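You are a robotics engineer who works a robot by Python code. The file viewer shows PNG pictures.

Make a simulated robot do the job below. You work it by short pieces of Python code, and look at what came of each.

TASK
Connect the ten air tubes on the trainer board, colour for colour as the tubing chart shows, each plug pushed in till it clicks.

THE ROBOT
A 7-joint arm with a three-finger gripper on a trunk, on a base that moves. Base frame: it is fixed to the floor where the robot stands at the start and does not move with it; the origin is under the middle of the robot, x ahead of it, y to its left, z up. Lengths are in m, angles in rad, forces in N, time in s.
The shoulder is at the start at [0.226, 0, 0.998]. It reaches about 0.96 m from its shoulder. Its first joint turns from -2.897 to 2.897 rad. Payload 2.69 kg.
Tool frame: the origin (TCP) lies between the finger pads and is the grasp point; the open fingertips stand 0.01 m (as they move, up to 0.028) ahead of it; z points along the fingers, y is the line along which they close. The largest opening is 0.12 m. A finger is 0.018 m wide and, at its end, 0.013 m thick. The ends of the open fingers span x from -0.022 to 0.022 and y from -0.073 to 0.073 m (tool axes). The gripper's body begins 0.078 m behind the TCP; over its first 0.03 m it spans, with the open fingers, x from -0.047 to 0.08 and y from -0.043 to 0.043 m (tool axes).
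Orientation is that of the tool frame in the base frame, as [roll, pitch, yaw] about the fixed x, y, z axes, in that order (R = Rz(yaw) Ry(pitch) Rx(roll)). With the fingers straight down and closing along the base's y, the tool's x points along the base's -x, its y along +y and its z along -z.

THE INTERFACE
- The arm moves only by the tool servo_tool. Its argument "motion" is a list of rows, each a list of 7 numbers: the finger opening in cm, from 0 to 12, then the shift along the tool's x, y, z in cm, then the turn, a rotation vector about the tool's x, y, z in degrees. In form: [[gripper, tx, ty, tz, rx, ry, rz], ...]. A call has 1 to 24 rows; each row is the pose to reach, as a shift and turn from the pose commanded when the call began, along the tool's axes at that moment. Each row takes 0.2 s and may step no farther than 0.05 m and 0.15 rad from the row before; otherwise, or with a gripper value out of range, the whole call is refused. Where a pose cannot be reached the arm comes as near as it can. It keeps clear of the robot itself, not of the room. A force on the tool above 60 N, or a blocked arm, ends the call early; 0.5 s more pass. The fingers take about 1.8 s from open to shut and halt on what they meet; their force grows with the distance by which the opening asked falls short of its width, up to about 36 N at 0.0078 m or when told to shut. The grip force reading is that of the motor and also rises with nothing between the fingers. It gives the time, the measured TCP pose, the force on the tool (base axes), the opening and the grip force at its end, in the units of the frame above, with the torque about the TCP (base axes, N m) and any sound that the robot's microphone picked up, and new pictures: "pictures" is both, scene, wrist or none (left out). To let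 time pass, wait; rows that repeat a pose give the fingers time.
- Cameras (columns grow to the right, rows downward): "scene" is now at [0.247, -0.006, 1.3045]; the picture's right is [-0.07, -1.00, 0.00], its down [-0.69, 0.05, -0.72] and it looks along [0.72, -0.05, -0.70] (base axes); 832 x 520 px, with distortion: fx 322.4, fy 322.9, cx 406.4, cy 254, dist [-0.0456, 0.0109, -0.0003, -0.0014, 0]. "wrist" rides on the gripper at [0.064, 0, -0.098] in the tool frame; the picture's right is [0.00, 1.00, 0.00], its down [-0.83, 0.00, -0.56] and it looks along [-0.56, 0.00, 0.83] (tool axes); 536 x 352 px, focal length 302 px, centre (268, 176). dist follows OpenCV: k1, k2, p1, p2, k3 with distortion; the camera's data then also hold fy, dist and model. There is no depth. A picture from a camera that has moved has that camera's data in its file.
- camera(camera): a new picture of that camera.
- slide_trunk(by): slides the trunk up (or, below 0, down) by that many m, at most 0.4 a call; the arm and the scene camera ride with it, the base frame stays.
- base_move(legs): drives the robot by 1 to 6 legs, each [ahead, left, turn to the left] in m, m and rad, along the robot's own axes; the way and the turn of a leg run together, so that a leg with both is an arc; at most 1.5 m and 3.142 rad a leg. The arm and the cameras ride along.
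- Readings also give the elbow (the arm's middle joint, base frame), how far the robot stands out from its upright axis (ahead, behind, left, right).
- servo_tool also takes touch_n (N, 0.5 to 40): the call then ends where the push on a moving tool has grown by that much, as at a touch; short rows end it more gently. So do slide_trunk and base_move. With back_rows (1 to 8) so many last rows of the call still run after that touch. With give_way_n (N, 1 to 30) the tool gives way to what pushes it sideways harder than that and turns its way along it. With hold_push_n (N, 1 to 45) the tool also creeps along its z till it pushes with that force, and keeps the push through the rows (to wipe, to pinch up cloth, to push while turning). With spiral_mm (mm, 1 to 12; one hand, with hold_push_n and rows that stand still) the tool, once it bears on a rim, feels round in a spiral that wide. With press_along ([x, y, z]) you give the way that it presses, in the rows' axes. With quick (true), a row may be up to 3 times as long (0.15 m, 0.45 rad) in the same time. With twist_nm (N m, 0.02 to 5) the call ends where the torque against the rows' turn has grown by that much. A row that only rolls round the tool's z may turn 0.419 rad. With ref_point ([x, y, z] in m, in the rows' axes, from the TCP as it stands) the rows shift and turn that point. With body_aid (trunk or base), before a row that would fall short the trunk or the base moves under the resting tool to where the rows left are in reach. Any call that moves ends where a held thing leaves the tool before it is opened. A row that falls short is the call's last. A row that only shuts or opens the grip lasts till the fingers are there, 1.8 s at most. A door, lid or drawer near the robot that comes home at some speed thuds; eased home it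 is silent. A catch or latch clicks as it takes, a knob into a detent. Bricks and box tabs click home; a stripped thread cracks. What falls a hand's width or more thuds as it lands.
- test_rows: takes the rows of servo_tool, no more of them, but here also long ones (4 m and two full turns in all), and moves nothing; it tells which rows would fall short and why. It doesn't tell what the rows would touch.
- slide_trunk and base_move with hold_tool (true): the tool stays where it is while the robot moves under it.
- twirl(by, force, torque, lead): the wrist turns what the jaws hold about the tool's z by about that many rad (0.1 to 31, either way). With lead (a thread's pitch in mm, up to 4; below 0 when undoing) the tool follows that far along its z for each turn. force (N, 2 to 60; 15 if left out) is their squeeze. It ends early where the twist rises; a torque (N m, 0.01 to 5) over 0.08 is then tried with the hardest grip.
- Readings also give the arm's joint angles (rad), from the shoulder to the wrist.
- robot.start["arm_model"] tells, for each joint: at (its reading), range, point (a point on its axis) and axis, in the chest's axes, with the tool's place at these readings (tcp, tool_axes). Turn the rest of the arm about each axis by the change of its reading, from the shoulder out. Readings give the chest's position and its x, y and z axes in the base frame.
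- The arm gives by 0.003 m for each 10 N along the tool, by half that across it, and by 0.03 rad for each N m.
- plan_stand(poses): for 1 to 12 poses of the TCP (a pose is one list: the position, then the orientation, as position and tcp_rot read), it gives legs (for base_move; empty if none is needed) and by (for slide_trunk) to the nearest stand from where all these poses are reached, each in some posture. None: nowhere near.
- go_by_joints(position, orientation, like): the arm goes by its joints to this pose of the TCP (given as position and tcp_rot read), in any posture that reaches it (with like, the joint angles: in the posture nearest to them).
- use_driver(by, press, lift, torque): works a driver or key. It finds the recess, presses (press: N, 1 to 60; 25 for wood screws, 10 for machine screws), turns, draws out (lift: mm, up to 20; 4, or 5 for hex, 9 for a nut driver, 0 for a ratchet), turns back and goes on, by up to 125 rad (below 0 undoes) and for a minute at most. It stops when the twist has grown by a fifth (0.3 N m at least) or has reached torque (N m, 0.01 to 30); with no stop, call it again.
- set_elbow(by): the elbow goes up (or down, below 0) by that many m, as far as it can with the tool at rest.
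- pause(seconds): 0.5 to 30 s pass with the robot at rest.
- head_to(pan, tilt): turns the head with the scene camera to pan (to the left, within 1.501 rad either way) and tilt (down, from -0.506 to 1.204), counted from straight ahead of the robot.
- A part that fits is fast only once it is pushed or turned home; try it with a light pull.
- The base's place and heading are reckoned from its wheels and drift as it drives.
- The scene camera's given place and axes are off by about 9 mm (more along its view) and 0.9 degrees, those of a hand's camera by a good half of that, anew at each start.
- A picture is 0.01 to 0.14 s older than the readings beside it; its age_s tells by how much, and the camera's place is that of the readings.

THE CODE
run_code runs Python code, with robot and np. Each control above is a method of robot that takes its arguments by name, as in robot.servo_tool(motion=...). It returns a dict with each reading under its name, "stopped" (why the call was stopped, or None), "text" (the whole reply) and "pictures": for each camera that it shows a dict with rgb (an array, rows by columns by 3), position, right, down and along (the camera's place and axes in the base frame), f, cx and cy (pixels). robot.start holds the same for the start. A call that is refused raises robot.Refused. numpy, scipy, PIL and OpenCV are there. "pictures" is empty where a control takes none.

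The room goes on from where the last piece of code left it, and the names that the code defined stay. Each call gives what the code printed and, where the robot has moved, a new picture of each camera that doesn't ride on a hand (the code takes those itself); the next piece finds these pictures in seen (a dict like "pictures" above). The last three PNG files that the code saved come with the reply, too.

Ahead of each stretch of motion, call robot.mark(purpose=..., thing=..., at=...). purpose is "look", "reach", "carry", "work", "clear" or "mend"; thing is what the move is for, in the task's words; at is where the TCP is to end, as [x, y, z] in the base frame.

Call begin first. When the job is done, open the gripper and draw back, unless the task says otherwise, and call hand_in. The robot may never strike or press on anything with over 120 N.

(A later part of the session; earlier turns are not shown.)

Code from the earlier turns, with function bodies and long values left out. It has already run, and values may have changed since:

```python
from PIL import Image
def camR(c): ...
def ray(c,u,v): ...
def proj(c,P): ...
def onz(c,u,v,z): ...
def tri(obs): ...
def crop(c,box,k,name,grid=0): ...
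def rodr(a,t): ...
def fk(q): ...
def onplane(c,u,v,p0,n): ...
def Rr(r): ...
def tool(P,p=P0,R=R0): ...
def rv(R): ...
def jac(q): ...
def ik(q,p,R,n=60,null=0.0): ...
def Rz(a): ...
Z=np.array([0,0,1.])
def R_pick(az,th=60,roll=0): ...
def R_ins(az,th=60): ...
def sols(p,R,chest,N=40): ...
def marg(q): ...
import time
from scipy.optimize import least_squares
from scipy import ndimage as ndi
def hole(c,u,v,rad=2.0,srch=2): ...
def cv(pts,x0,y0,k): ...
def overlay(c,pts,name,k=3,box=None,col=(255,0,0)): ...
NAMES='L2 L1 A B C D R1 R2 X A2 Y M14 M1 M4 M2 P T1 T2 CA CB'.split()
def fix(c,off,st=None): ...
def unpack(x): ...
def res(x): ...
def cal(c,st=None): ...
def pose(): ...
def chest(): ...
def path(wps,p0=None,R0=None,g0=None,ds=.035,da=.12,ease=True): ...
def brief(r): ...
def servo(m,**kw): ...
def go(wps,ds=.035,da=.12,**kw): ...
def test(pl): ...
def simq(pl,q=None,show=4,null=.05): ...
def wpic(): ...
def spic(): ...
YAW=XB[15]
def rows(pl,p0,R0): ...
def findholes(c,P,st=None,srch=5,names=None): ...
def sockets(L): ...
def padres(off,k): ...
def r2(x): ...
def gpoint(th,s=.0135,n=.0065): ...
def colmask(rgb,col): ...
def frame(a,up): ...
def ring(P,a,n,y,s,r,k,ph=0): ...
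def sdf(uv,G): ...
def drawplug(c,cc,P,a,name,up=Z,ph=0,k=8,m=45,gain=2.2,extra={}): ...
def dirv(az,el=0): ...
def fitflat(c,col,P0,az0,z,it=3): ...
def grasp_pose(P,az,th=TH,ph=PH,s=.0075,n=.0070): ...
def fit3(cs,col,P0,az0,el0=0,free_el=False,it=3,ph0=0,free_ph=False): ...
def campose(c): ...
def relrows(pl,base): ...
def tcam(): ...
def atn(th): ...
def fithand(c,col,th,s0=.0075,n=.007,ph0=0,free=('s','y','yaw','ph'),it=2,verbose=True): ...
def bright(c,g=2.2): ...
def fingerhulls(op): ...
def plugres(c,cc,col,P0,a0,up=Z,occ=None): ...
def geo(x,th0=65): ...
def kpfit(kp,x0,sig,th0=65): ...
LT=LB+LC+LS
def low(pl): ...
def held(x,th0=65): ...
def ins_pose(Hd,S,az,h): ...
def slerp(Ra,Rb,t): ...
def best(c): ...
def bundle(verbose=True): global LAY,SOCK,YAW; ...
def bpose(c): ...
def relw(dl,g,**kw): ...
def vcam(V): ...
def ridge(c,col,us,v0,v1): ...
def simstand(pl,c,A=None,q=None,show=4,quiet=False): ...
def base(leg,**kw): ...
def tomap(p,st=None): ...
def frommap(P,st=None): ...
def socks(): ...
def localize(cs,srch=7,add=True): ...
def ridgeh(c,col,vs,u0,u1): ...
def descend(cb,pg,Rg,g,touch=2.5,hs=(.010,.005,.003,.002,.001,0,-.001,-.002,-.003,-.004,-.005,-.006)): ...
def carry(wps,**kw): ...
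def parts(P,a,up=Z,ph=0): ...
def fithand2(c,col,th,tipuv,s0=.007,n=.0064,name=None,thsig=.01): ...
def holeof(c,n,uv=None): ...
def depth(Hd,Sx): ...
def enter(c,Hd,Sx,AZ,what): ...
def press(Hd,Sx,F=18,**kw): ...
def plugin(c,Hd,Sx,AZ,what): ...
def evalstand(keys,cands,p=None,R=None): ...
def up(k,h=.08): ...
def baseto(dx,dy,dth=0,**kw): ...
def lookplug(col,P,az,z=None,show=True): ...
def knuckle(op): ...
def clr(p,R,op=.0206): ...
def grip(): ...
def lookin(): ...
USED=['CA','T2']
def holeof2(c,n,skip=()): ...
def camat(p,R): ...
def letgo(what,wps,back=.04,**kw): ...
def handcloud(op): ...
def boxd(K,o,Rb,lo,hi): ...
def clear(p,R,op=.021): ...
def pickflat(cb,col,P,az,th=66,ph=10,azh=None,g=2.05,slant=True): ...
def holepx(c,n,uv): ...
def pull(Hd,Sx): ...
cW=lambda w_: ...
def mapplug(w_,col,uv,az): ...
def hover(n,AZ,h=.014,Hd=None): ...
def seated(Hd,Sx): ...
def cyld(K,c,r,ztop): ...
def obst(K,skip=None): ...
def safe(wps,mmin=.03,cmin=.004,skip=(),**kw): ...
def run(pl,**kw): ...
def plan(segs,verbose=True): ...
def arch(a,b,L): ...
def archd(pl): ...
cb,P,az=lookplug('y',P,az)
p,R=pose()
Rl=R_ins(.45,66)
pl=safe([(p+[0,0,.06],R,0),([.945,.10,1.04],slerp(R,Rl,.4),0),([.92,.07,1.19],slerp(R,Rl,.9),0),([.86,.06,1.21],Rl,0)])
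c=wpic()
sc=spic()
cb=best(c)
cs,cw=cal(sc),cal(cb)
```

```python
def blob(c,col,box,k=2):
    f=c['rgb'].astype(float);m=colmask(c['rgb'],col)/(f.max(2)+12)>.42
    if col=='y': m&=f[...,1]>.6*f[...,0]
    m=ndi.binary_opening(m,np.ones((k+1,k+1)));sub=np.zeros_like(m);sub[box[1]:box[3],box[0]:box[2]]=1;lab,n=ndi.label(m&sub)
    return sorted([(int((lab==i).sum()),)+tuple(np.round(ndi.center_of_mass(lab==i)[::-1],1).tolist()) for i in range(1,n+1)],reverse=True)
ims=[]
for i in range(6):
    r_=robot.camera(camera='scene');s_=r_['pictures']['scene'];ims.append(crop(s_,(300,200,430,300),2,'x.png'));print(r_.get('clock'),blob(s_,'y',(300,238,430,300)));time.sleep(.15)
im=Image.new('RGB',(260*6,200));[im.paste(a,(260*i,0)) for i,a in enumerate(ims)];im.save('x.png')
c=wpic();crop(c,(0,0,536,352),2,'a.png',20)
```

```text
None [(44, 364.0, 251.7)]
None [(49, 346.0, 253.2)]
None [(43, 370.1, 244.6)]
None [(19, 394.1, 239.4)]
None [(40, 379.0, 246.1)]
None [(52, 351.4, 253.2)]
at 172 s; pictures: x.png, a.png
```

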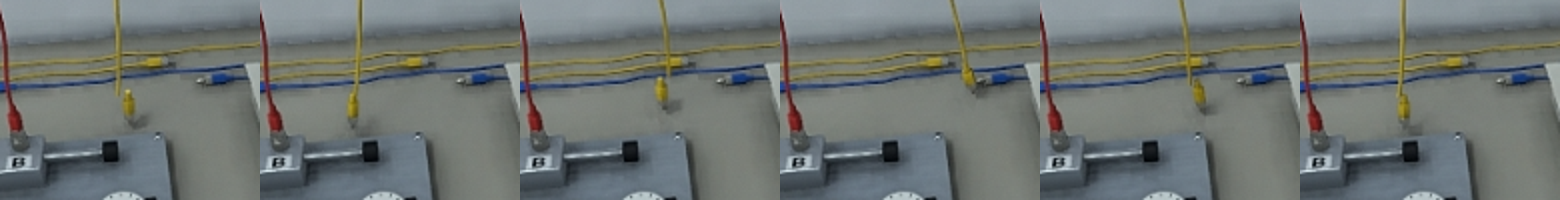

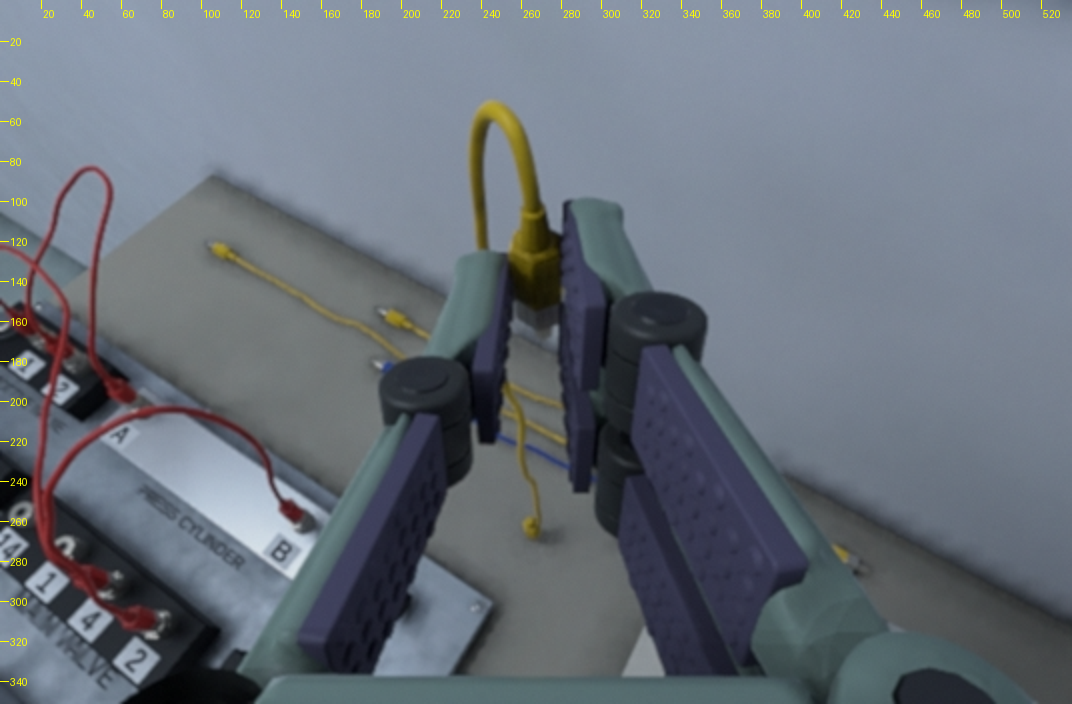

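```python
p,R=pose()
run(safe([([.83,.06,1.26],Rl,0)],ds=.02))
r=baseto(-.19,0);L=localize([r['pictures']['scene']])
p,R=pose();AZ=YAW+.5;p1,R1=hover('A2',AZ)
wp=[([.54,.25,1.25],Rl,0),([.475,.49,1.20],Rl,0),([.48,.565,1.06],Rl,0),([.58,.575,.985],R1,0),(p1+[-.035,.008,.025],R1,0),(p1,R1,0)]
pl=path(wp,ds=.03);test(pl);simstand(pl,chest()[0],show=4)
```

```text
rows 5 margin 0.37 err 0.0 elb [ 0.41 -0.15  1.08] [ 0.41 -0.15  1.1 ] q [ 1.26  1.8  -0.77  1.66 -1.31  1.17  0.11] 
   hand {} arm {}
t 176.9 p [0.8303, 0.0602, 1.261] F [-0.2, 0.7, -0.9] M [-0.03, 0.01, -0.01] open 0.0123 35.9 q [1.28, 1.82, -0.8, 1.66, -1.27, 1.14, 0.1] elbow [0.3967, -0.1457, 1.1106] stop None
   >> joints allow a turn about the tool's z of: [1.92, -3.142]
t 178.9 p [0.6382, 0.0601, 1.2592] F [0.8, 0.2, -0.4] M [0.02, -0.01, 0.03] open 0.0123 35.6 q [1.28, 1.82, -0.8, 1.66, -1.27, 1.14, 0.09] elbow [0.2079, -0.1495, 1.1077] stop None
[-0.1175, 0.1938, -0.074] [0.0069, 0.1886, 0.996]
stand 5 [0.0012 0.0051 0.0041] n [['A', 'B', 'C', 'D', 'X']] rms 0.08 max 0.1
every row is in reach
3 [0.587 0.147 1.257] [ 1.31  1.86 -0.72  1.9  -1.34  1.12  0.39] m 0.3 e 0.0 elb [ 0.19 -0.14  1.12] wr [0.39 0.05 1.35]
7 [0.54 0.25 1.25] [ 1.24  1.96 -0.66  2.08 -1.44  1.14  0.73] m 0.2 e 0.0 elb [ 0.21 -0.12  1.16] wr [0.35 0.16 1.35]
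11 [0.501 0.367 1.236] [ 1.02  2.13 -0.67  2.16 -1.57  1.22  1.09] m 0.03 e 0.0 elb [ 0.26 -0.06  1.21] wr [0.31 0.27 1.33]
15 [0.476 0.473 1.208] [ 0.56  2.16 -0.83  2.15 -1.79  1.47  1.34] m 0.0 e 0.0 elb [0.35 0.04 1.22] wr [0.28 0.38 1.3 ]
19 [0.477 0.542 1.127] [ 0.27  2.08 -1.1   2.19 -2.04  1.56  1.52] m 0.08 e 0.0 elb [0.41 0.11 1.19] wr [0.28 0.45 1.22]
23 [0.502 0.57  1.029] [ 0.16  1.93 -1.35  2.23 -2.31  1.57  1.66] m 0.24 e 0.0 elb [0.44 0.14 1.13] wr [0.31 0.48 1.12]
27 [0.611 0.571 0.976] [ 0.21  1.78 -1.49  2.05 -2.5   1.34  1.58] m 0.37 e 0.0 elb [0.45 0.12 1.07] wr [0.42 0.48 1.07]
31 [0.717 0.535 0.947] [ 0.3   1.69 -1.54  1.84 -2.54  1.08  1.43] m 0.32 e 0.0 elb [0.45 0.09 1.04] wr [0.52 0.44 1.04]
33 [0.741 0.529 0.928] [ 0.29  1.65 -1.57  1.77 -2.57  1.02  1.4 ] m 0.29 e 0.0 elb [0.45 0.09 1.03] wr [0.55 0.44 1.02]
at 180 s; pictures: scene
```

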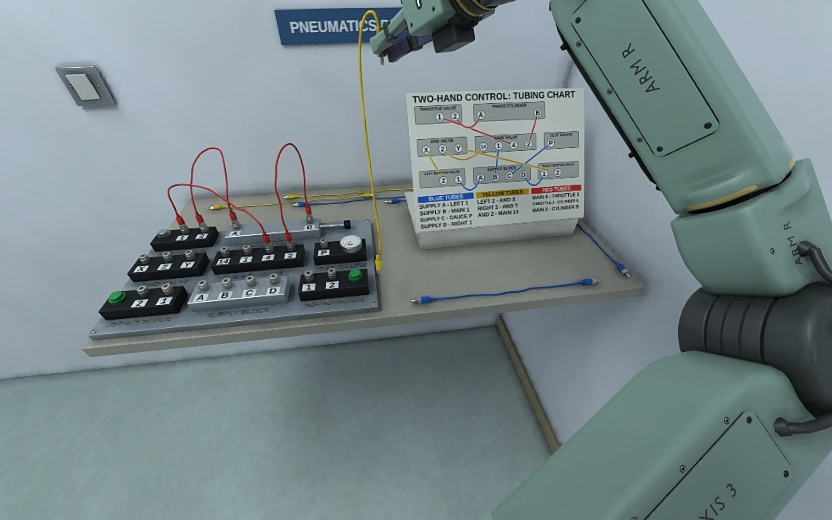

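```python
wp=[([.54,.25,1.25],Rl,0),([.47,.47,1.19],Rl,0),([.48,.56,1.07],Rl,0),([.56,.575,.995],R1,0)]
run(path(wp,ds=.03))
c=wpic();crop(c,(0,0,536,352),2.5,'a.png',20)
```

```text
t 186.6 p [0.4854, 0.3944, 1.2232] F [0.2, -0.6, -1.1] M [-0.01, 0.01, -0.02] open 0.0123 35.2 q [0.67, 1.96, -0.65, 2.2, -1.77, 1.57, 1.16] elbow [0.3594, -0.0163, 1.1615] stop None
   >> joints allow a turn about the tool's z of: [1.92, -4.189]
t 189.7 p [0.5626, 0.5753, 0.9954] F [1.0, 0.3, -0.4] M [0.03, 0.03, 0.0] open 0.0123 35.8 q [0.18, 1.82, -1.44, 2.14, -2.44, 1.46, 1.63] elbow [0.4515, 0.1324, 1.0896] stop None
   >> joints allow a turn about the tool's z of: [1.92, -4.887]
at 190 s; pictures: scene, a.png
```

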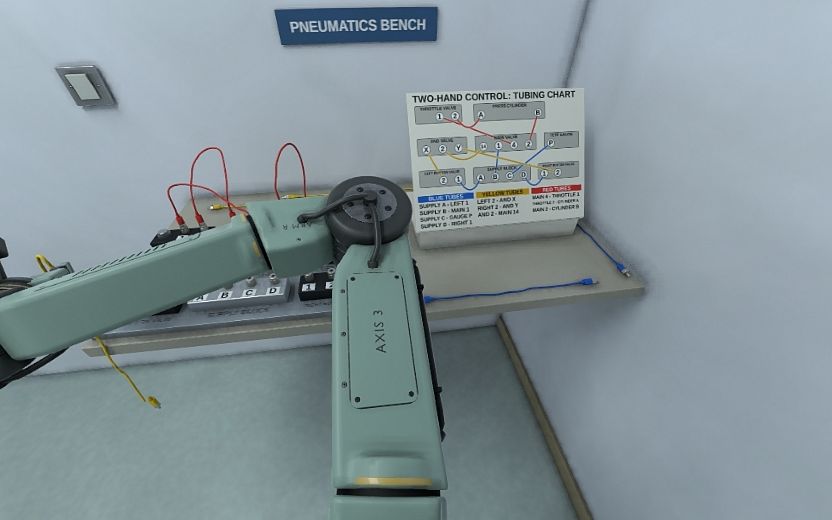

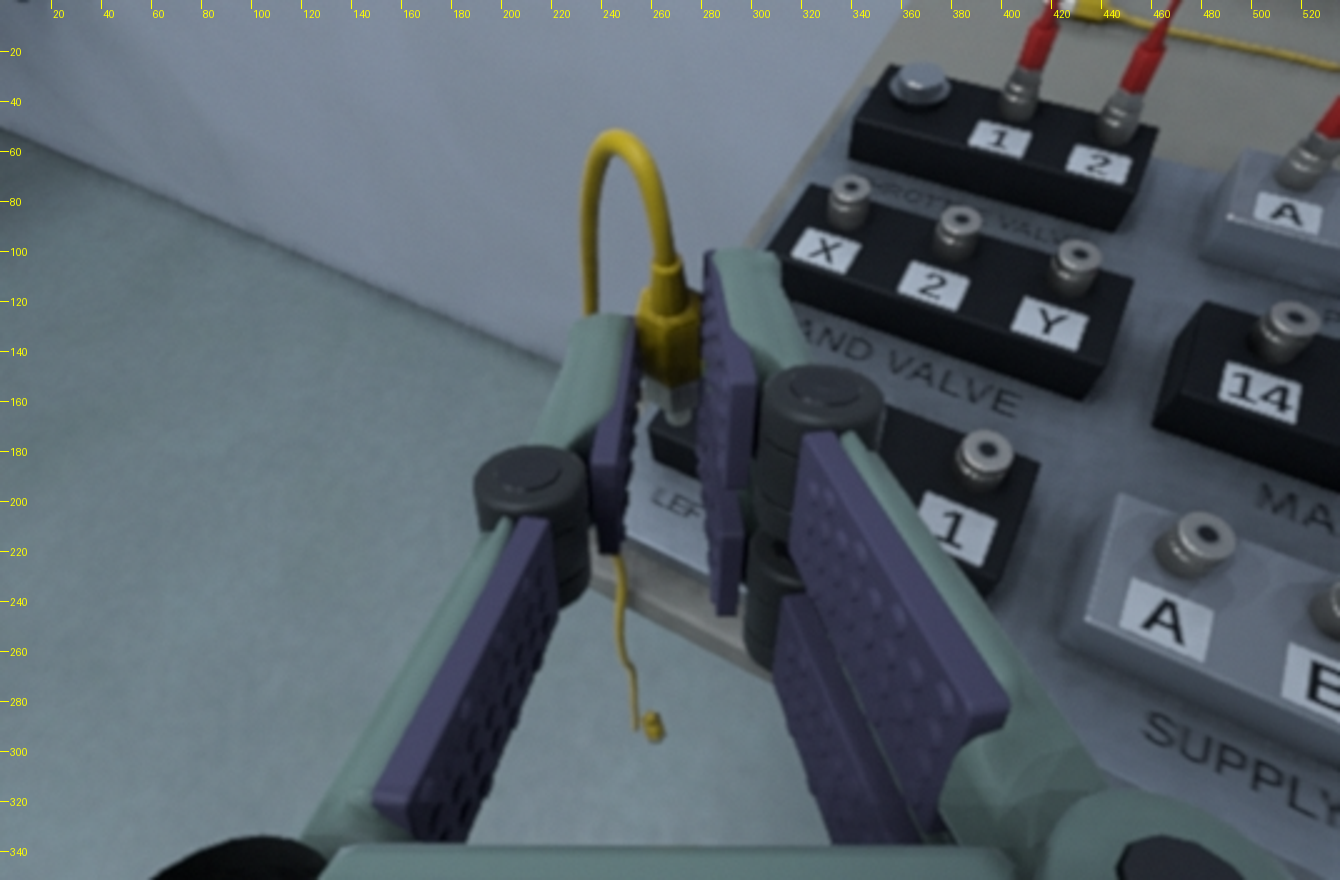

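```python
def findholes_free(c,P,st=None,srch=5,names=None): return findholes0(c,P,st,srch,[n for n in (names or NAMES) if n not in USED])
findholes0=findholes;findholes=findholes_free
L=localize([c],srch=8)
Hd=fithand2(c,'y',66,(270.3,169.0));p1,R1=hover('A2',AZ,Hd=Hd)
run(safe([([.66,.545,.975],R1,0),(p1+[-.025,0,.02],R1,0),(p1,R1,0)],ds=.025,skip=['A2']))
c=lookin()
```

```text
stand 5 [0.0002 0.0041 0.0041] n [['L1', 'A', 'X']] rms 0.12 max 0.2
{'s': 8.36, 'y': -0.2, 'yaw': 3.2, 'ph': -17.31, 'n': 6.4, 'th': 65.93} tipres [ 0.  -0.1]
rows 11 margin 0.28 err 0.0 elb [0.45 0.08 1.02] [0.46 0.13 1.09] q [ 0.29  1.64 -1.56  1.77 -2.58  1.04  1.37] 
   hand {'blocks': 0.0336, 'sock': 0.0245} arm {}
t 195.8 p [0.7423, 0.5301, 0.9278] F [0.7, 0.4, 0.3] M [-0.01, 0.0, -0.04] open 0.0123 35.6 q [0.29, 1.66, -1.58, 1.77, -2.58, 1.02, 1.4] elbow [0.4544, 0.0879, 1.0341] stop None
   >> joints allow a turn about the tool's z of: [2.269, -4.887]
at 196 s; pictures: scene, a.png, b.png
```

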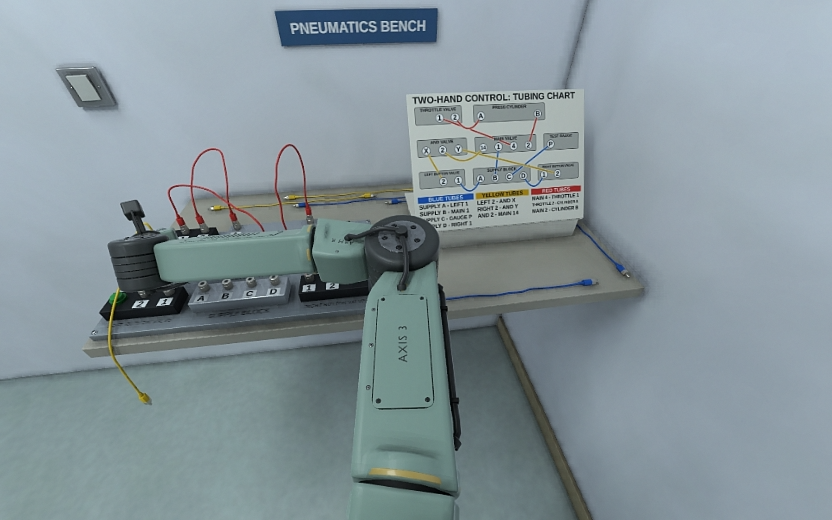

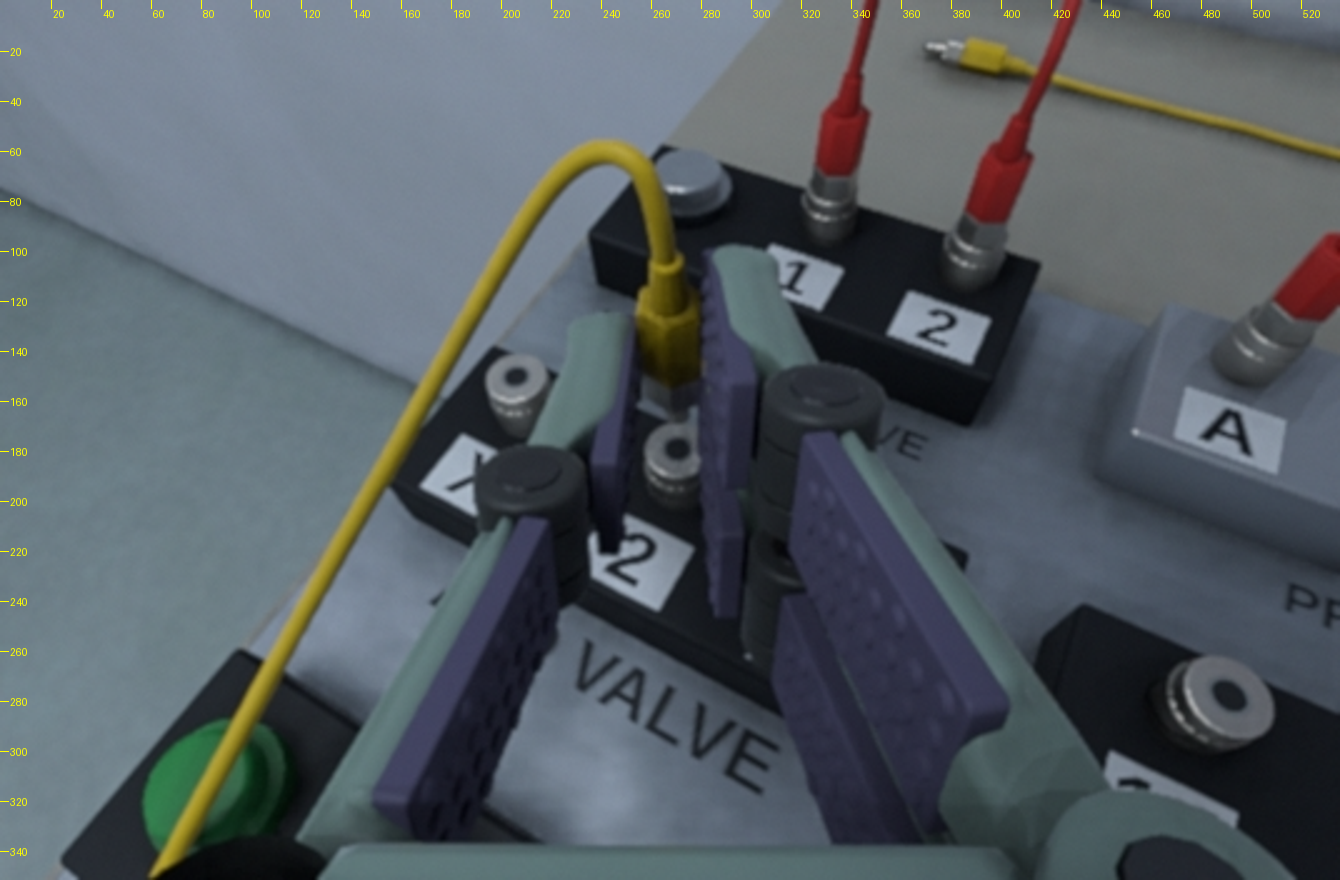

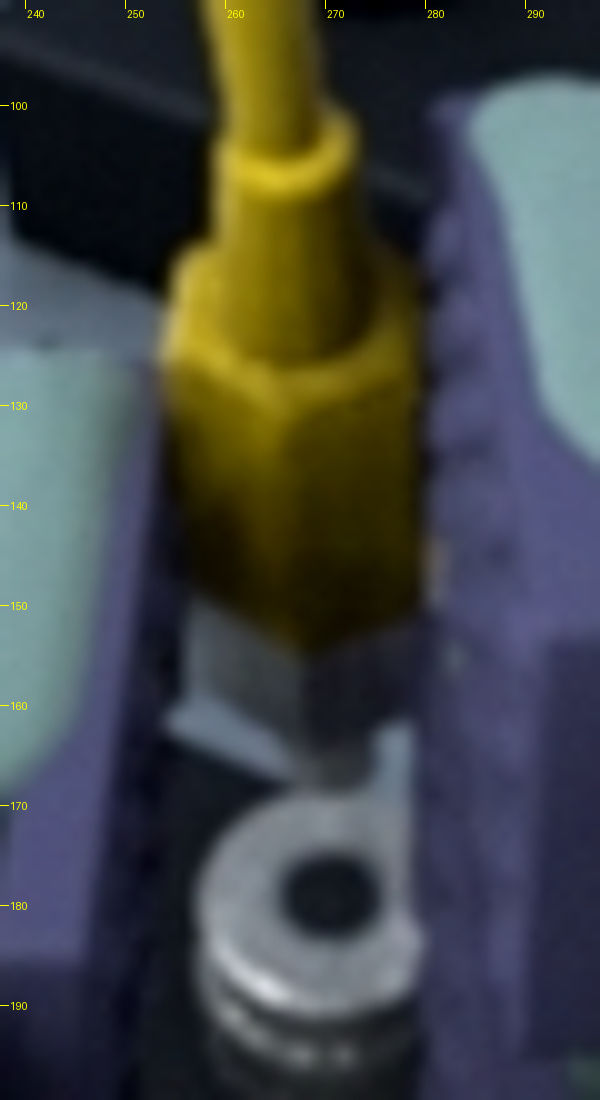

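```python
Hd=fithand2(c,'y',66,(270.3,169.0));Sx=holeof(c,'A2')
ok=plugin(c,Hd,Sx,AZ,'yellow air tube plug into AND valve 2')
print(ok and seated(Hd,Sx))
ims=[]
for i in range(5):
    s_=spic();ims.append(crop(s_,(90,320,190,430),3,'x.png',20));print(blob(s_,'y',(90,360,200,450)));time.sleep(.2)
im=Image.new('RGB',(300*5,330));[im.paste(a,(300*i,0)) for i,a in enumerate(ims)];im.save('x.png')
```

```text
{'s': 7.25, 'y': -0.43, 'yaw': 3.53, 'ph': -20.75, 'n': 6.4, 'th': 67.09} tipres [-0.  -0.2]
hole [270.5 179.2] map [270.  178.5] d [-0.0003 -0.0005  0.    ]
t 198.8 p [0.7407, 0.5304, 0.908] F [0.6, 0.5, 0.7] M [0.0, -0.02, 0.03] open 0.0123 36.1 q [0.29, 1.62, -1.61, 1.78, -2.67, 1.03, 1.44] elbow [0.4585, 0.0899, 1.0138] stop stopped in row 12: the force on the tool changed by as much as was asked; the commanded pose now lies on the row's line, as far along as the tool got
   >> joints allow a turn about the tool's z of: [2.094, -5.061]
   >> stopped in row 12: the force on the tool changed by as much as was asked; the commanded pose now lies on the row's line, as far along as the tool got
tip [-0.0006 -0.0008 -0.0045]
t 200.1 p [0.7416, 0.5297, 0.9008] F [1.3, 0.6, 13.6] M [0.14, -0.33, -0.01] open 0.0123 35.6 q [0.29, 1.59, -1.62, 1.79, -2.71, 1.03, 1.45] elbow [0.4591, 0.0929, 1.0069] stop None
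   >> mean force: [0.05, 0.07, 9.4]
   >> joints allow a turn about the tool's z of: [2.094, -5.061]
   >> heard: snap
tip [ 0.0009 -0.0013 -0.0112]
t 200.9 p [0.7419, 0.5315, 0.902] F [-0.3, -0.1, -7.4] M [-0.14, 0.19, 0.02] open 0.0123 36.1 q [0.29, 1.61, -1.61, 1.78, -2.66, 1.03, 1.43] elbow [0.4554, 0.0902, 1.011] stop None
   >> mean force: [-1.17, -0.75, -4.85]
   >> joints allow a turn about the tool's z of: [2.094, -5.061]
tip [ 0.0001  0.     -0.0109]
seat -0.0109 pull -4.85
True
[(62, 147.3, 397.6)]
[(62, 147.3, 397.6)]
[(62, 147.3, 397.6)]
[(62, 147.3, 397.6)]
[(62, 147.3, 397.6)]
at 201 s; pictures: scene, c.png, x.png
```

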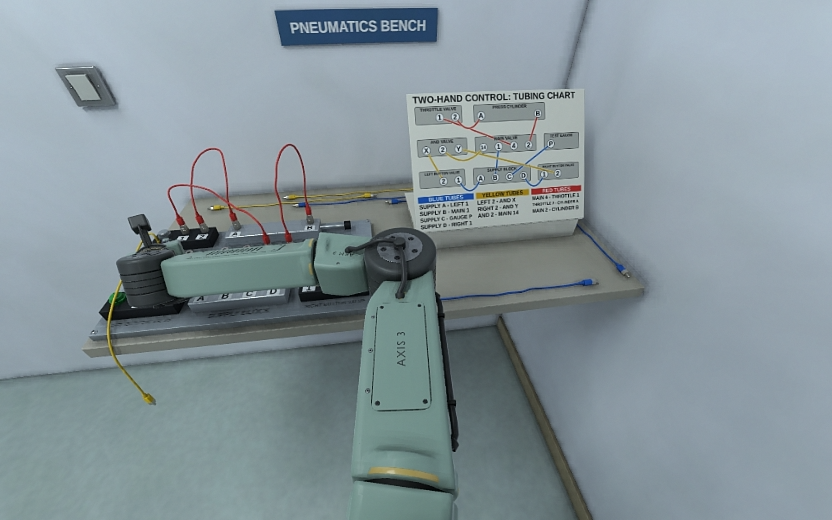

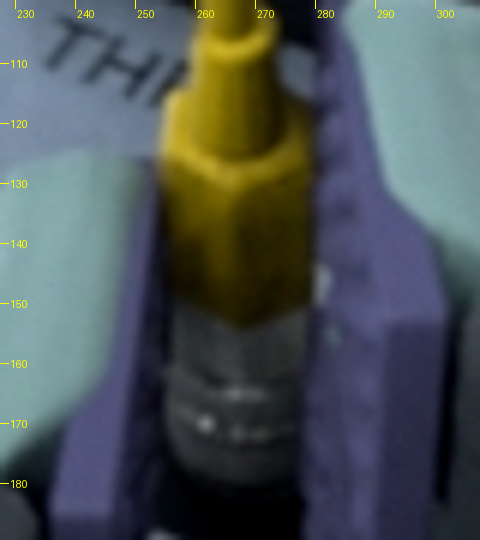

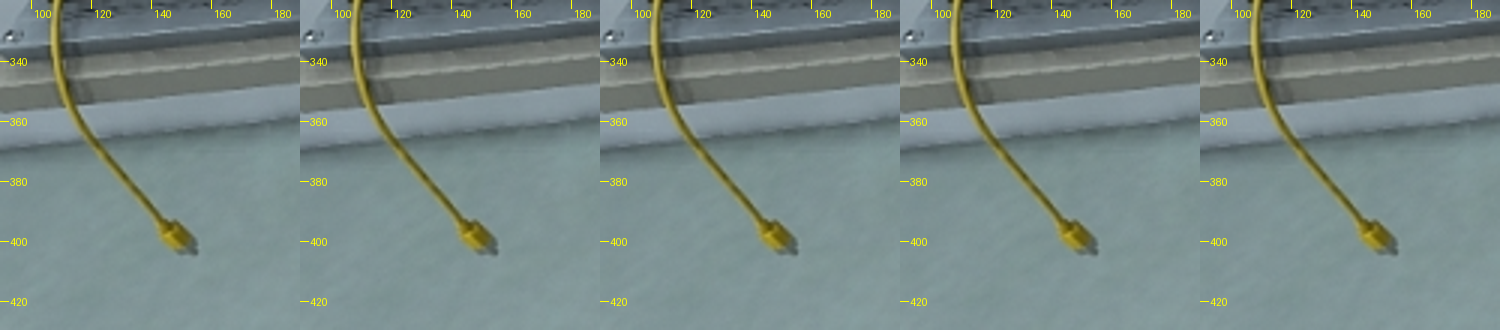

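```python
USED.append('A2');cs=cal(s_)
E_=onz(cs,107.5,337,.83);print('edge',E_)
for xx in (.54,.555,.57): print(onplane(cs,144.5,395,[xx,0,0],[1,0,0]))
def hang_pose(P,a,az,th=62,s=.008,n=.010):
    a=a/np.linalg.norm(a);nn=-dirv(az);nn=nn-a*(nn@a);nn/=np.linalg.norm(nn);at,nt=atn(th)
    R=np.array([a,nn,np.cross(nn,a)]).T@np.array([at,nt,np.cross(nt,at)]);return P-R@gpoint(th,s,n),R
P=onplane(cs,144.5,395,[.555,0,0],[1,0,0]);AZh=.2
pg,Rg=hang_pose(P,-Z,AZh);p,R=pose();pv=pg-.06*dirv(AZh)+[0,0,.035];print(pg,proj(camat(pv,Rg),P))
pl=letgo('yellow air tube plug in AND valve 2',[([.59,.51,.96],R,2.3),([.485,.54,.87],Rg,2.4),(pv,Rg,2.4)],skip=['A2'])
robot.mark(purpose='reach',thing='yellow air tube, hanging plug',at=pg.tolist())
run(pl);c=wpic();crop(c,(0,0,536,352),2.5,'a.png',20)
```

```text
edge [0.5986 0.6128 0.83  ]
[0.54   0.5873 0.7141]
[0.555  0.6034 0.6916]
[0.57   0.6195 0.6692]
[0.5304 0.5984 0.6934] [[267.6297  85.152 ]]
rows 16 margin 0.16 err 0.0 elb [0.45 0.06 1.  ] [0.47 0.28 1.06] q [-0.27  1.64 -2.06  2.08 -2.65  1.76  2.23] 
   hand {'blocks': 0.0155, 'sock': 0.0084} arm {}
t 201.7 p [0.742, 0.5318, 0.9045] F [0.3, 0.1, 0.4] M [-0.01, 0.01, -0.04] open 0.0233 0.0 q [0.29, 1.61, -1.61, 1.78, -2.67, 1.03, 1.43] elbow [0.456, 0.0908, 1.0089] stop None
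   >> joints allow a turn about the tool's z of: [2.094, -5.061]
t 205.3 p [0.4706, 0.5843, 0.7278] F [-0.6, -0.7, 0.3] M [-0.02, 0.0, 0.01] open 0.0233 0.1 q [-0.3, 1.7, -2.12, 2.08, -2.6, 1.72, 2.31] elbow [0.4488, 0.2985, 1.0283] stop None
   >> joints allow a turn about the tool's z of: [0.873, -5.585]
at 205 s; pictures: scene, a.png
```

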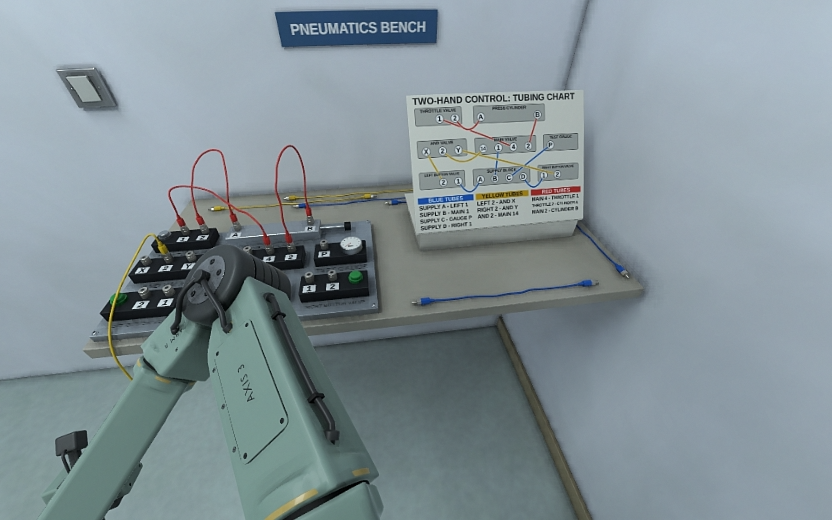

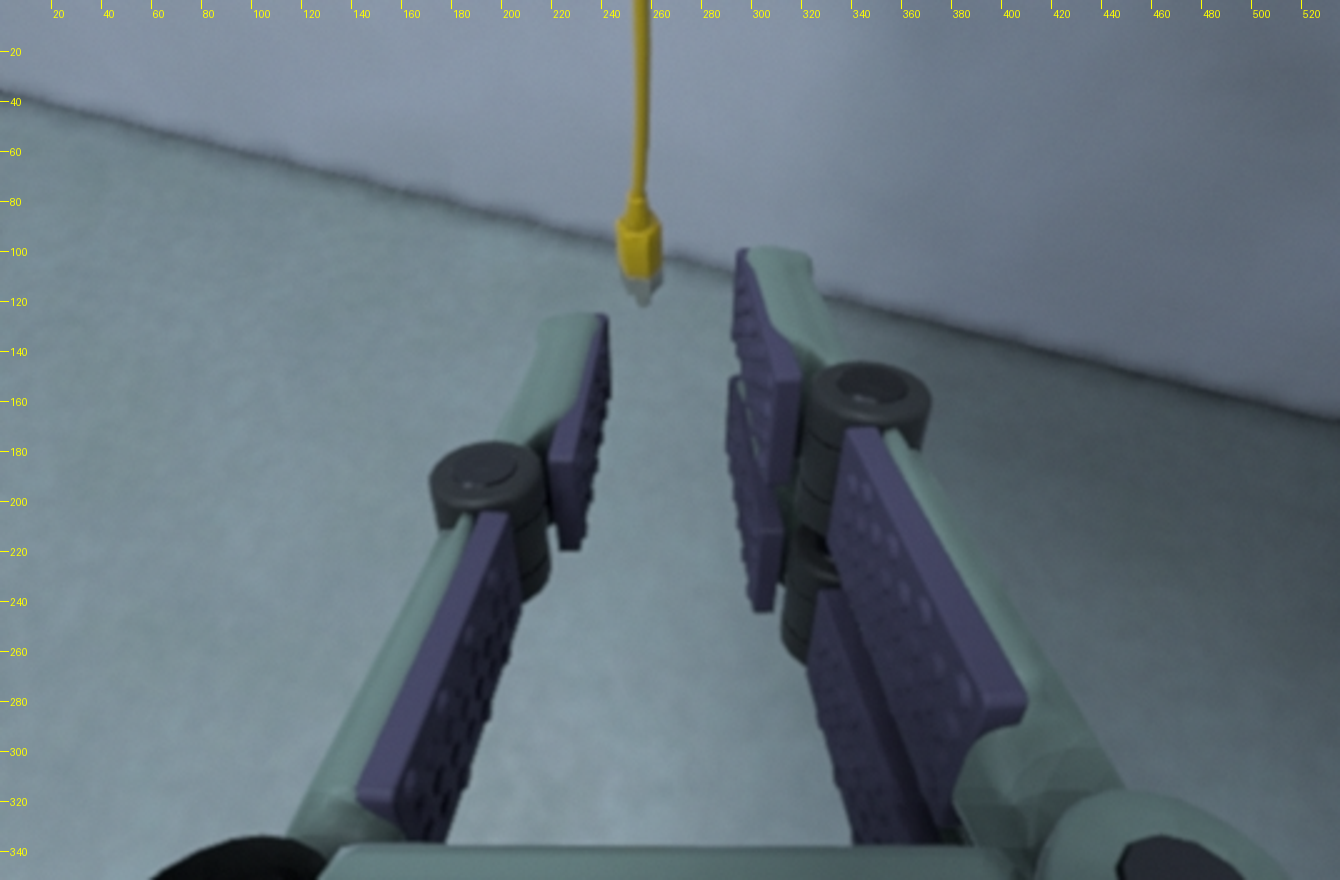

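```python
print(pose())
```

```text
(array([0.4706, 0.5843, 0.7278]), array([[ 0.4594,  0.2008,  0.8652],
       [ 0.097 , -0.9796,  0.1759],
       [ 0.8829,  0.0031, -0.4696]]))
at 205 s; pictures: none, as the robot has not moved
```

```python
c=wpic();crop(bright(c,1.3),(0,0,536,352),2.5,'a.png',20);crop(bright(c,1.6),(215,60,295,140),10,'b.png',10)
crop(bright(s_,1.5),(110,360,190,430),10,'c.png',10)
```

```text
at 205 s; pictures: a.png, b.png, c.png
```

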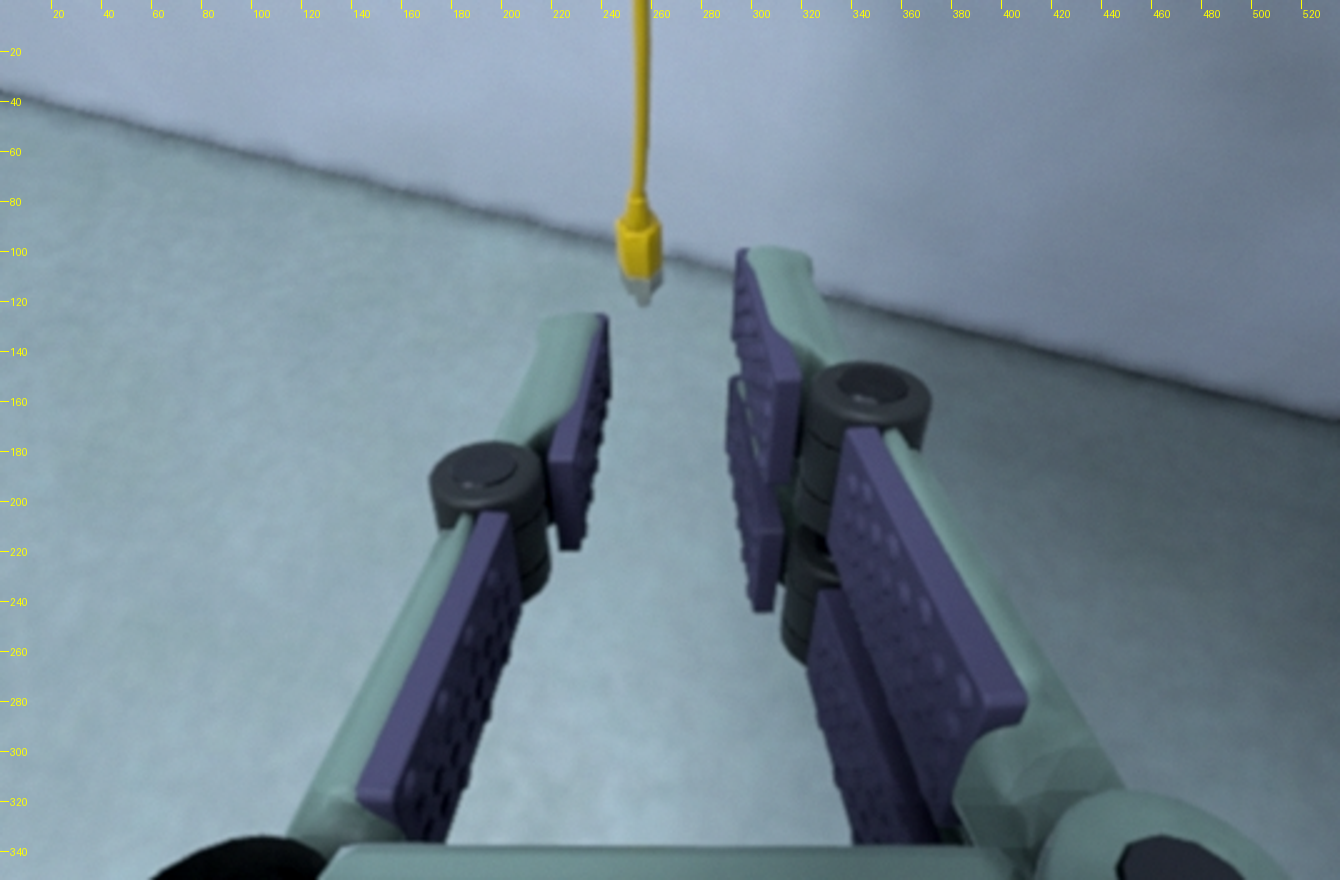

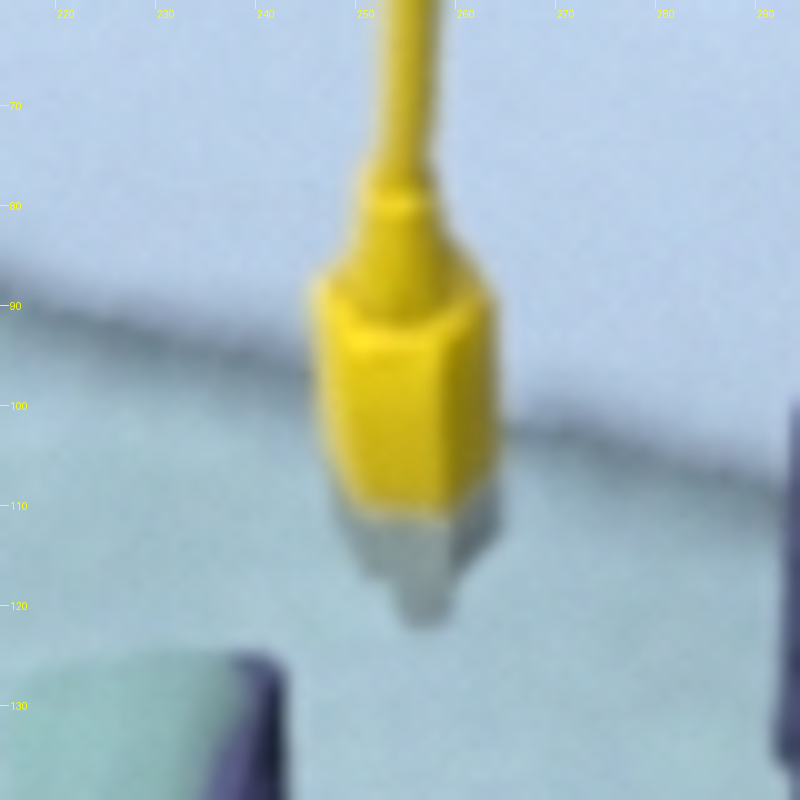

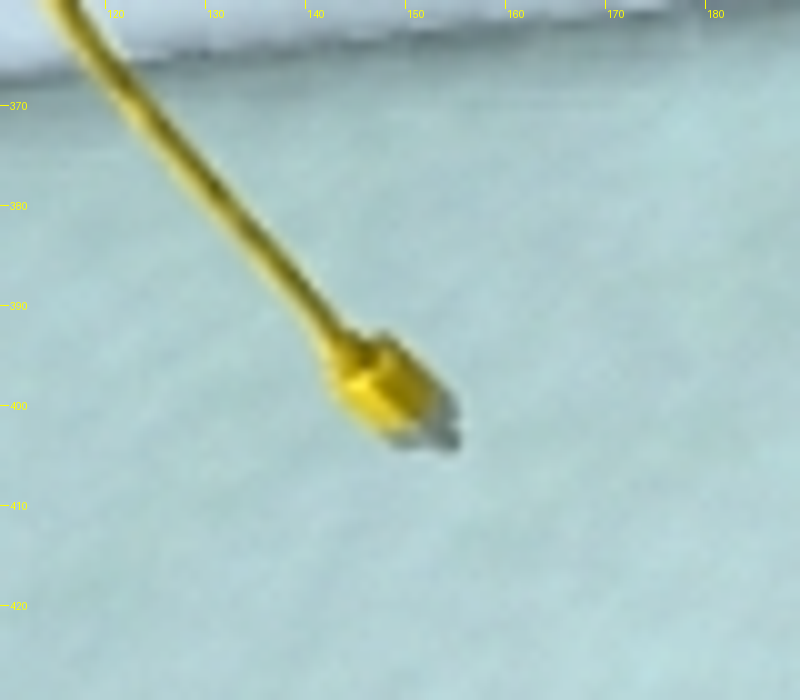

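```python
cw1=best(c);cc1=cal(cw1)
Pr,e1=tri([(cs,145.8,396.2),(cc1,254.8,88.3)]);Pt,e2=tri([(cs,154.6,403.3),(cc1,256.8,120.3)])
print(Pr,e1,Pt,e2,np.linalg.norm(Pt-Pr),(Pt-Pr)/np.linalg.norm(Pt-Pr),LT)
print('dist',(Pr-cc1['position'])@cc1['along'])
```

```text
[0.5636 0.6124 0.6751] [0.0009, 0.0009] [0.5644 0.6122 0.6396] [0.0003, 0.0003] 0.035481019217082396 [ 0.0226 -0.0062 -0.9997] 0.037000000000000005
dist 0.2167456653480992
at 205 s; pictures: none, as the robot has not moved
```

```python
P=Pr.copy();a=-Z.copy()
for AZh in (.2,.4,.55):
    pg,Rg=hang_pose(P,a,AZh);h=dirv(AZh)
    print(AZh,pg.round(4))
    try: pl=safe([(pg-h*.028+Z*.004,Rg,2.4),(pg,Rg,2.4)],ds=.02)
    except Exception as e: print(e)
    for AZ in (YAW+.1,YAW+.3):
        p1,R1=hover('M14',AZ)
        plan([('arm',[(pg-h*.028+Z*.004,Rg),(pg,Rg),(pg-h*.03+Z*.06,Rg),((.49,.55,.88),slerp(Rg,R1,.5)),((.58,.48,.975),R1),(p1+Z*.02-dirv(AZ)*.02,R1),(p1,R1)])])
print(p1,socks()['M14'],socks()['A2'])
```

```text
0.2 [0.5391 0.6074 0.6768]
rows 7 margin 0.18 err 0.0 elb [0.45 0.3  1.  ] [0.45 0.3  1.02] q [-0.31  1.62 -2.2   1.83 -2.68  1.53  2.26] 
   hand {} arm {}
  arm m 0.15 j 2 E 0.0 q [ 0.38  1.82 -1.68  1.94 -2.56  1.36  1.77] elb [0.44 0.06 1.09] zmin 1.0 hand {'sock': 0.019} arm {}
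  arm m 0.17 j 2 E 0.0 q [ 0.51  1.73 -1.62  1.99 -2.6   1.15  1.58] elb [0.42 0.02 1.06] zmin 1.0 hand {'sock': 0.019} arm {}
0.4 [0.5405 0.6026 0.6768]
rows 7 margin 0.01 err 0.0 elb [0.45 0.26 1.01] [0.46 0.29 1.03] q [-0.2   1.65 -2.23  1.93 -2.85  1.38  2.19] 
   hand {} arm {}
path not in reach
  arm m 0.03 j 5 E 0.0 q [ 0.38  1.81 -1.68  1.94 -2.56  1.36  1.76] elb [0.44 0.06 1.08] zmin 1.01 hand {'sock': 0.019} arm {}
  arm m 0.03 j 5 E 0.0 q [ 0.51  1.73 -1.61  1.99 -2.6   1.16  1.58] elb [0.42 0.02 1.06] zmin 1.01 hand {'sock': 0.019} arm {}
0.55 [0.5423 0.5993 0.6768]
rows 7 margin 0.0 err 0.0121 elb [0.44 0.26 1.03] [0.46 0.3  1.09] q [-0.36  1.89 -2.52  1.97 -2.86  1.16  2.5 ] 
   hand {} arm {}
path not in reach
  arm m 0.0 j 5 E 0.0111 q [ 0.38  1.82 -1.69  1.94 -2.55  1.35  1.77] elb [0.44 0.06 1.09] zmin 1.03 hand {'sock': 0.019} arm {}
  arm m 0.0 j 5 E 0.0109 q [ 0.51  1.74 -1.62  1.99 -2.6   1.15  1.59] elb [0.42 0.02 1.06] zmin 1.03 hand {'sock': 0.019} arm {}
[0.7285 0.414  0.9279] [0.7556 0.4214 0.8775] [0.7676 0.5428 0.8775]
at 205 s; pictures: none, as the robot has not moved
```

```python
AZh=.28;pg,Rg=hang_pose(P,a,AZh);h=dirv(AZh)
pl=safe([(pg-h*.024+Z*.002,Rg,2.4)],ds=.022)
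robot.mark(purpose='reach',thing='yellow tube, second plug (for MAIN 14)',at=pg.tolist())
run(pl)
c=wpic();cw2=best(c);cc2=cal(cw2)
crop(bright(c,1.3),(0,0,536,352),2.5,'a.png',20);drawplug(cw2,cc2,P,a,'b.png',up=-h,m=45,k=8,gain=1.5,ph=0)
```

```text
rows 6 margin 0.12 err 0.0 elb [0.45 0.29 1.  ] [0.45 0.3  1.03] q [-0.28  1.64 -2.21  1.93 -2.74  1.53  2.27] 
   hand {} arm {}
t 206.8 p [0.5168, 0.5985, 0.6791] F [0.4, -0.5, -0.3] M [-0.01, -0.04, -0.03] open 0.0233 0.0 q [-0.28, 1.65, -2.22, 1.94, -2.74, 1.53, 2.27] elbow [0.4543, 0.2872, 1.0076] stop None
   >> joints allow a turn about the tool's z of: [0.873, -5.585]
at 207 s; pictures: scene, a.png, b.png
```

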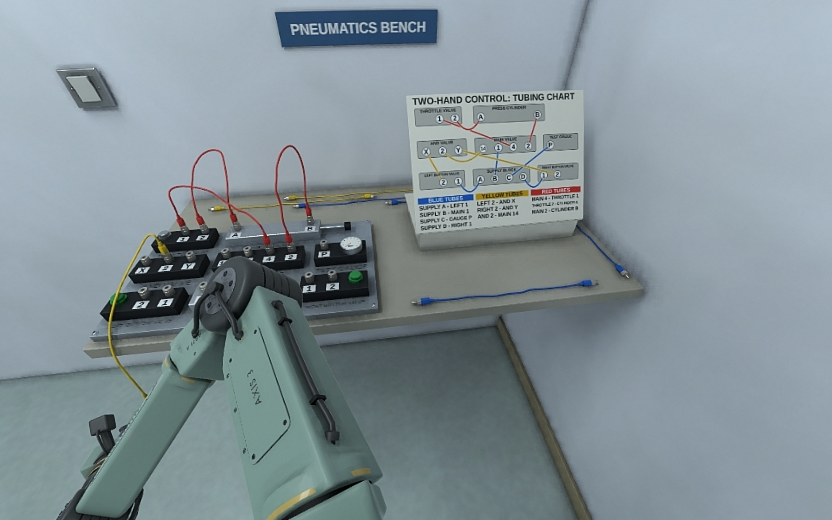

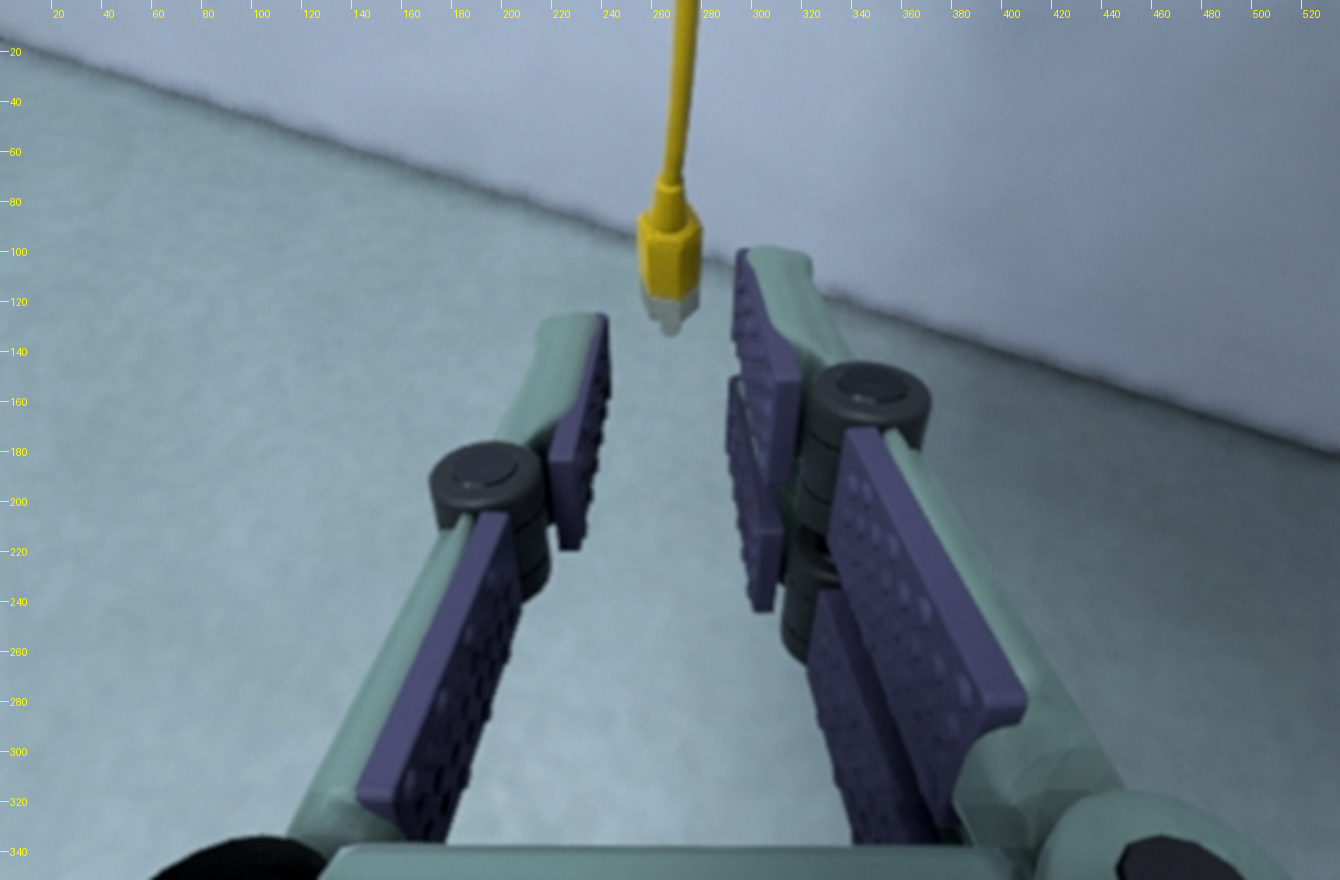

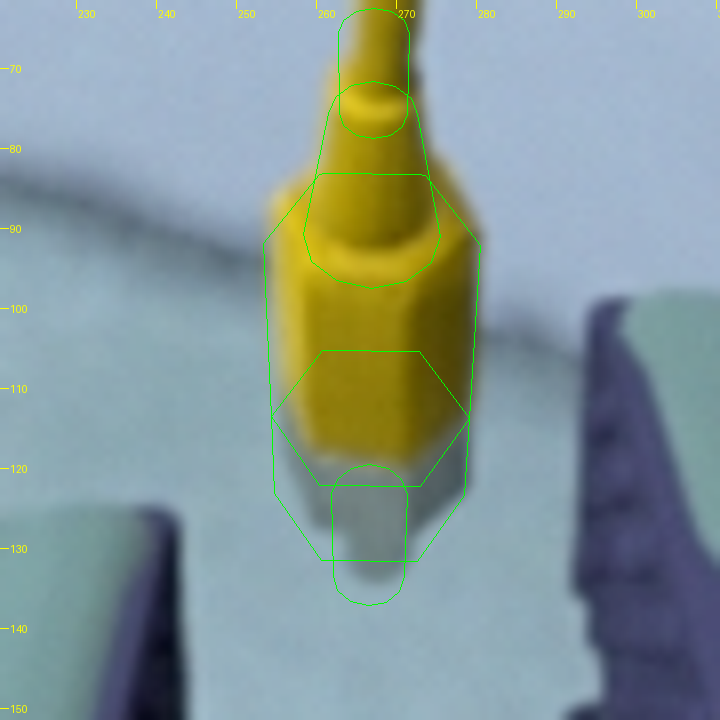

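```python
def hangfit(cws,col,P0,h,extra=None,ph0=0.):
    ccs=[cal(c) for c in cws];x=np.r_[P0,0,0,ph0];y=np.cross(Z,h)
    A=lambda x:(-Z+x[3]*h+x[4]*y)/np.sqrt(1+x[3]**2+x[4]**2)
    for i in range(3):
        rfs=[plugres(c,cc,col,x[:3],A(x),-h) for c,cc in zip(cws,ccs)]
        def F(x):
            r=[rf(x[:3],A(x),x[5],.2) for rf in rfs]+[[x[3]*10,x[4]*5,(x[5]-ph0)*.3]]
            if extra: r+=[(proj(cc,x[:3]+s*A(x))[0]-uv)*w for cc,s,uv,w in extra]
            return np.concatenate(r)
        f=least_squares(F,x,x_scale=[.001,.001,.001,.05,.05,.2],loss='soft_l1',f_scale=.3);x=f.x
    print('hang',x.round(4),'rms',np.sqrt((f.fun**2).mean()).round(3));return x[:3],A(x),x[5]
P2,a2,ph=hangfit([cw1,cw2],'y',P,h,ph0=-.2)
P3,a3,ph=hangfit([cw1,cw2],'y',P,h,ph0=.2,extra=[(cs,0,(145.8,396.2),.5),(cs,LT-.001,(154.6,403.3),.5)])
print(tri([(cc1,254.8,88.3),(cc2,267.2,87.8)]),tri([(cc1,256.8,119.8),(cc2,267.5,130)]))
drawplug(cw2,cc2,P3,a3,'b.png',up=-h,m=45,k=8,gain=1.5,ph=ph);drawplug(cw1,cc1,P3,a3,'a.png',up=-h,m=45,k=8,gain=1.5,ph=ph)
```

```text
hang [ 0.5718  0.6147  0.6679 -0.061  -0.0088  0.2066] rms 0.063
hang [ 0.5709  0.6144  0.6688 -0.0444 -0.0087  0.2267] rms 0.07
(array([0.5744, 0.6154, 0.6652]), [0.0003, 0.0003]) (array([0.5827, 0.617 , 0.616 ]), [0.0002, 0.0002])
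at 207 s; pictures: b.png, a.png
```

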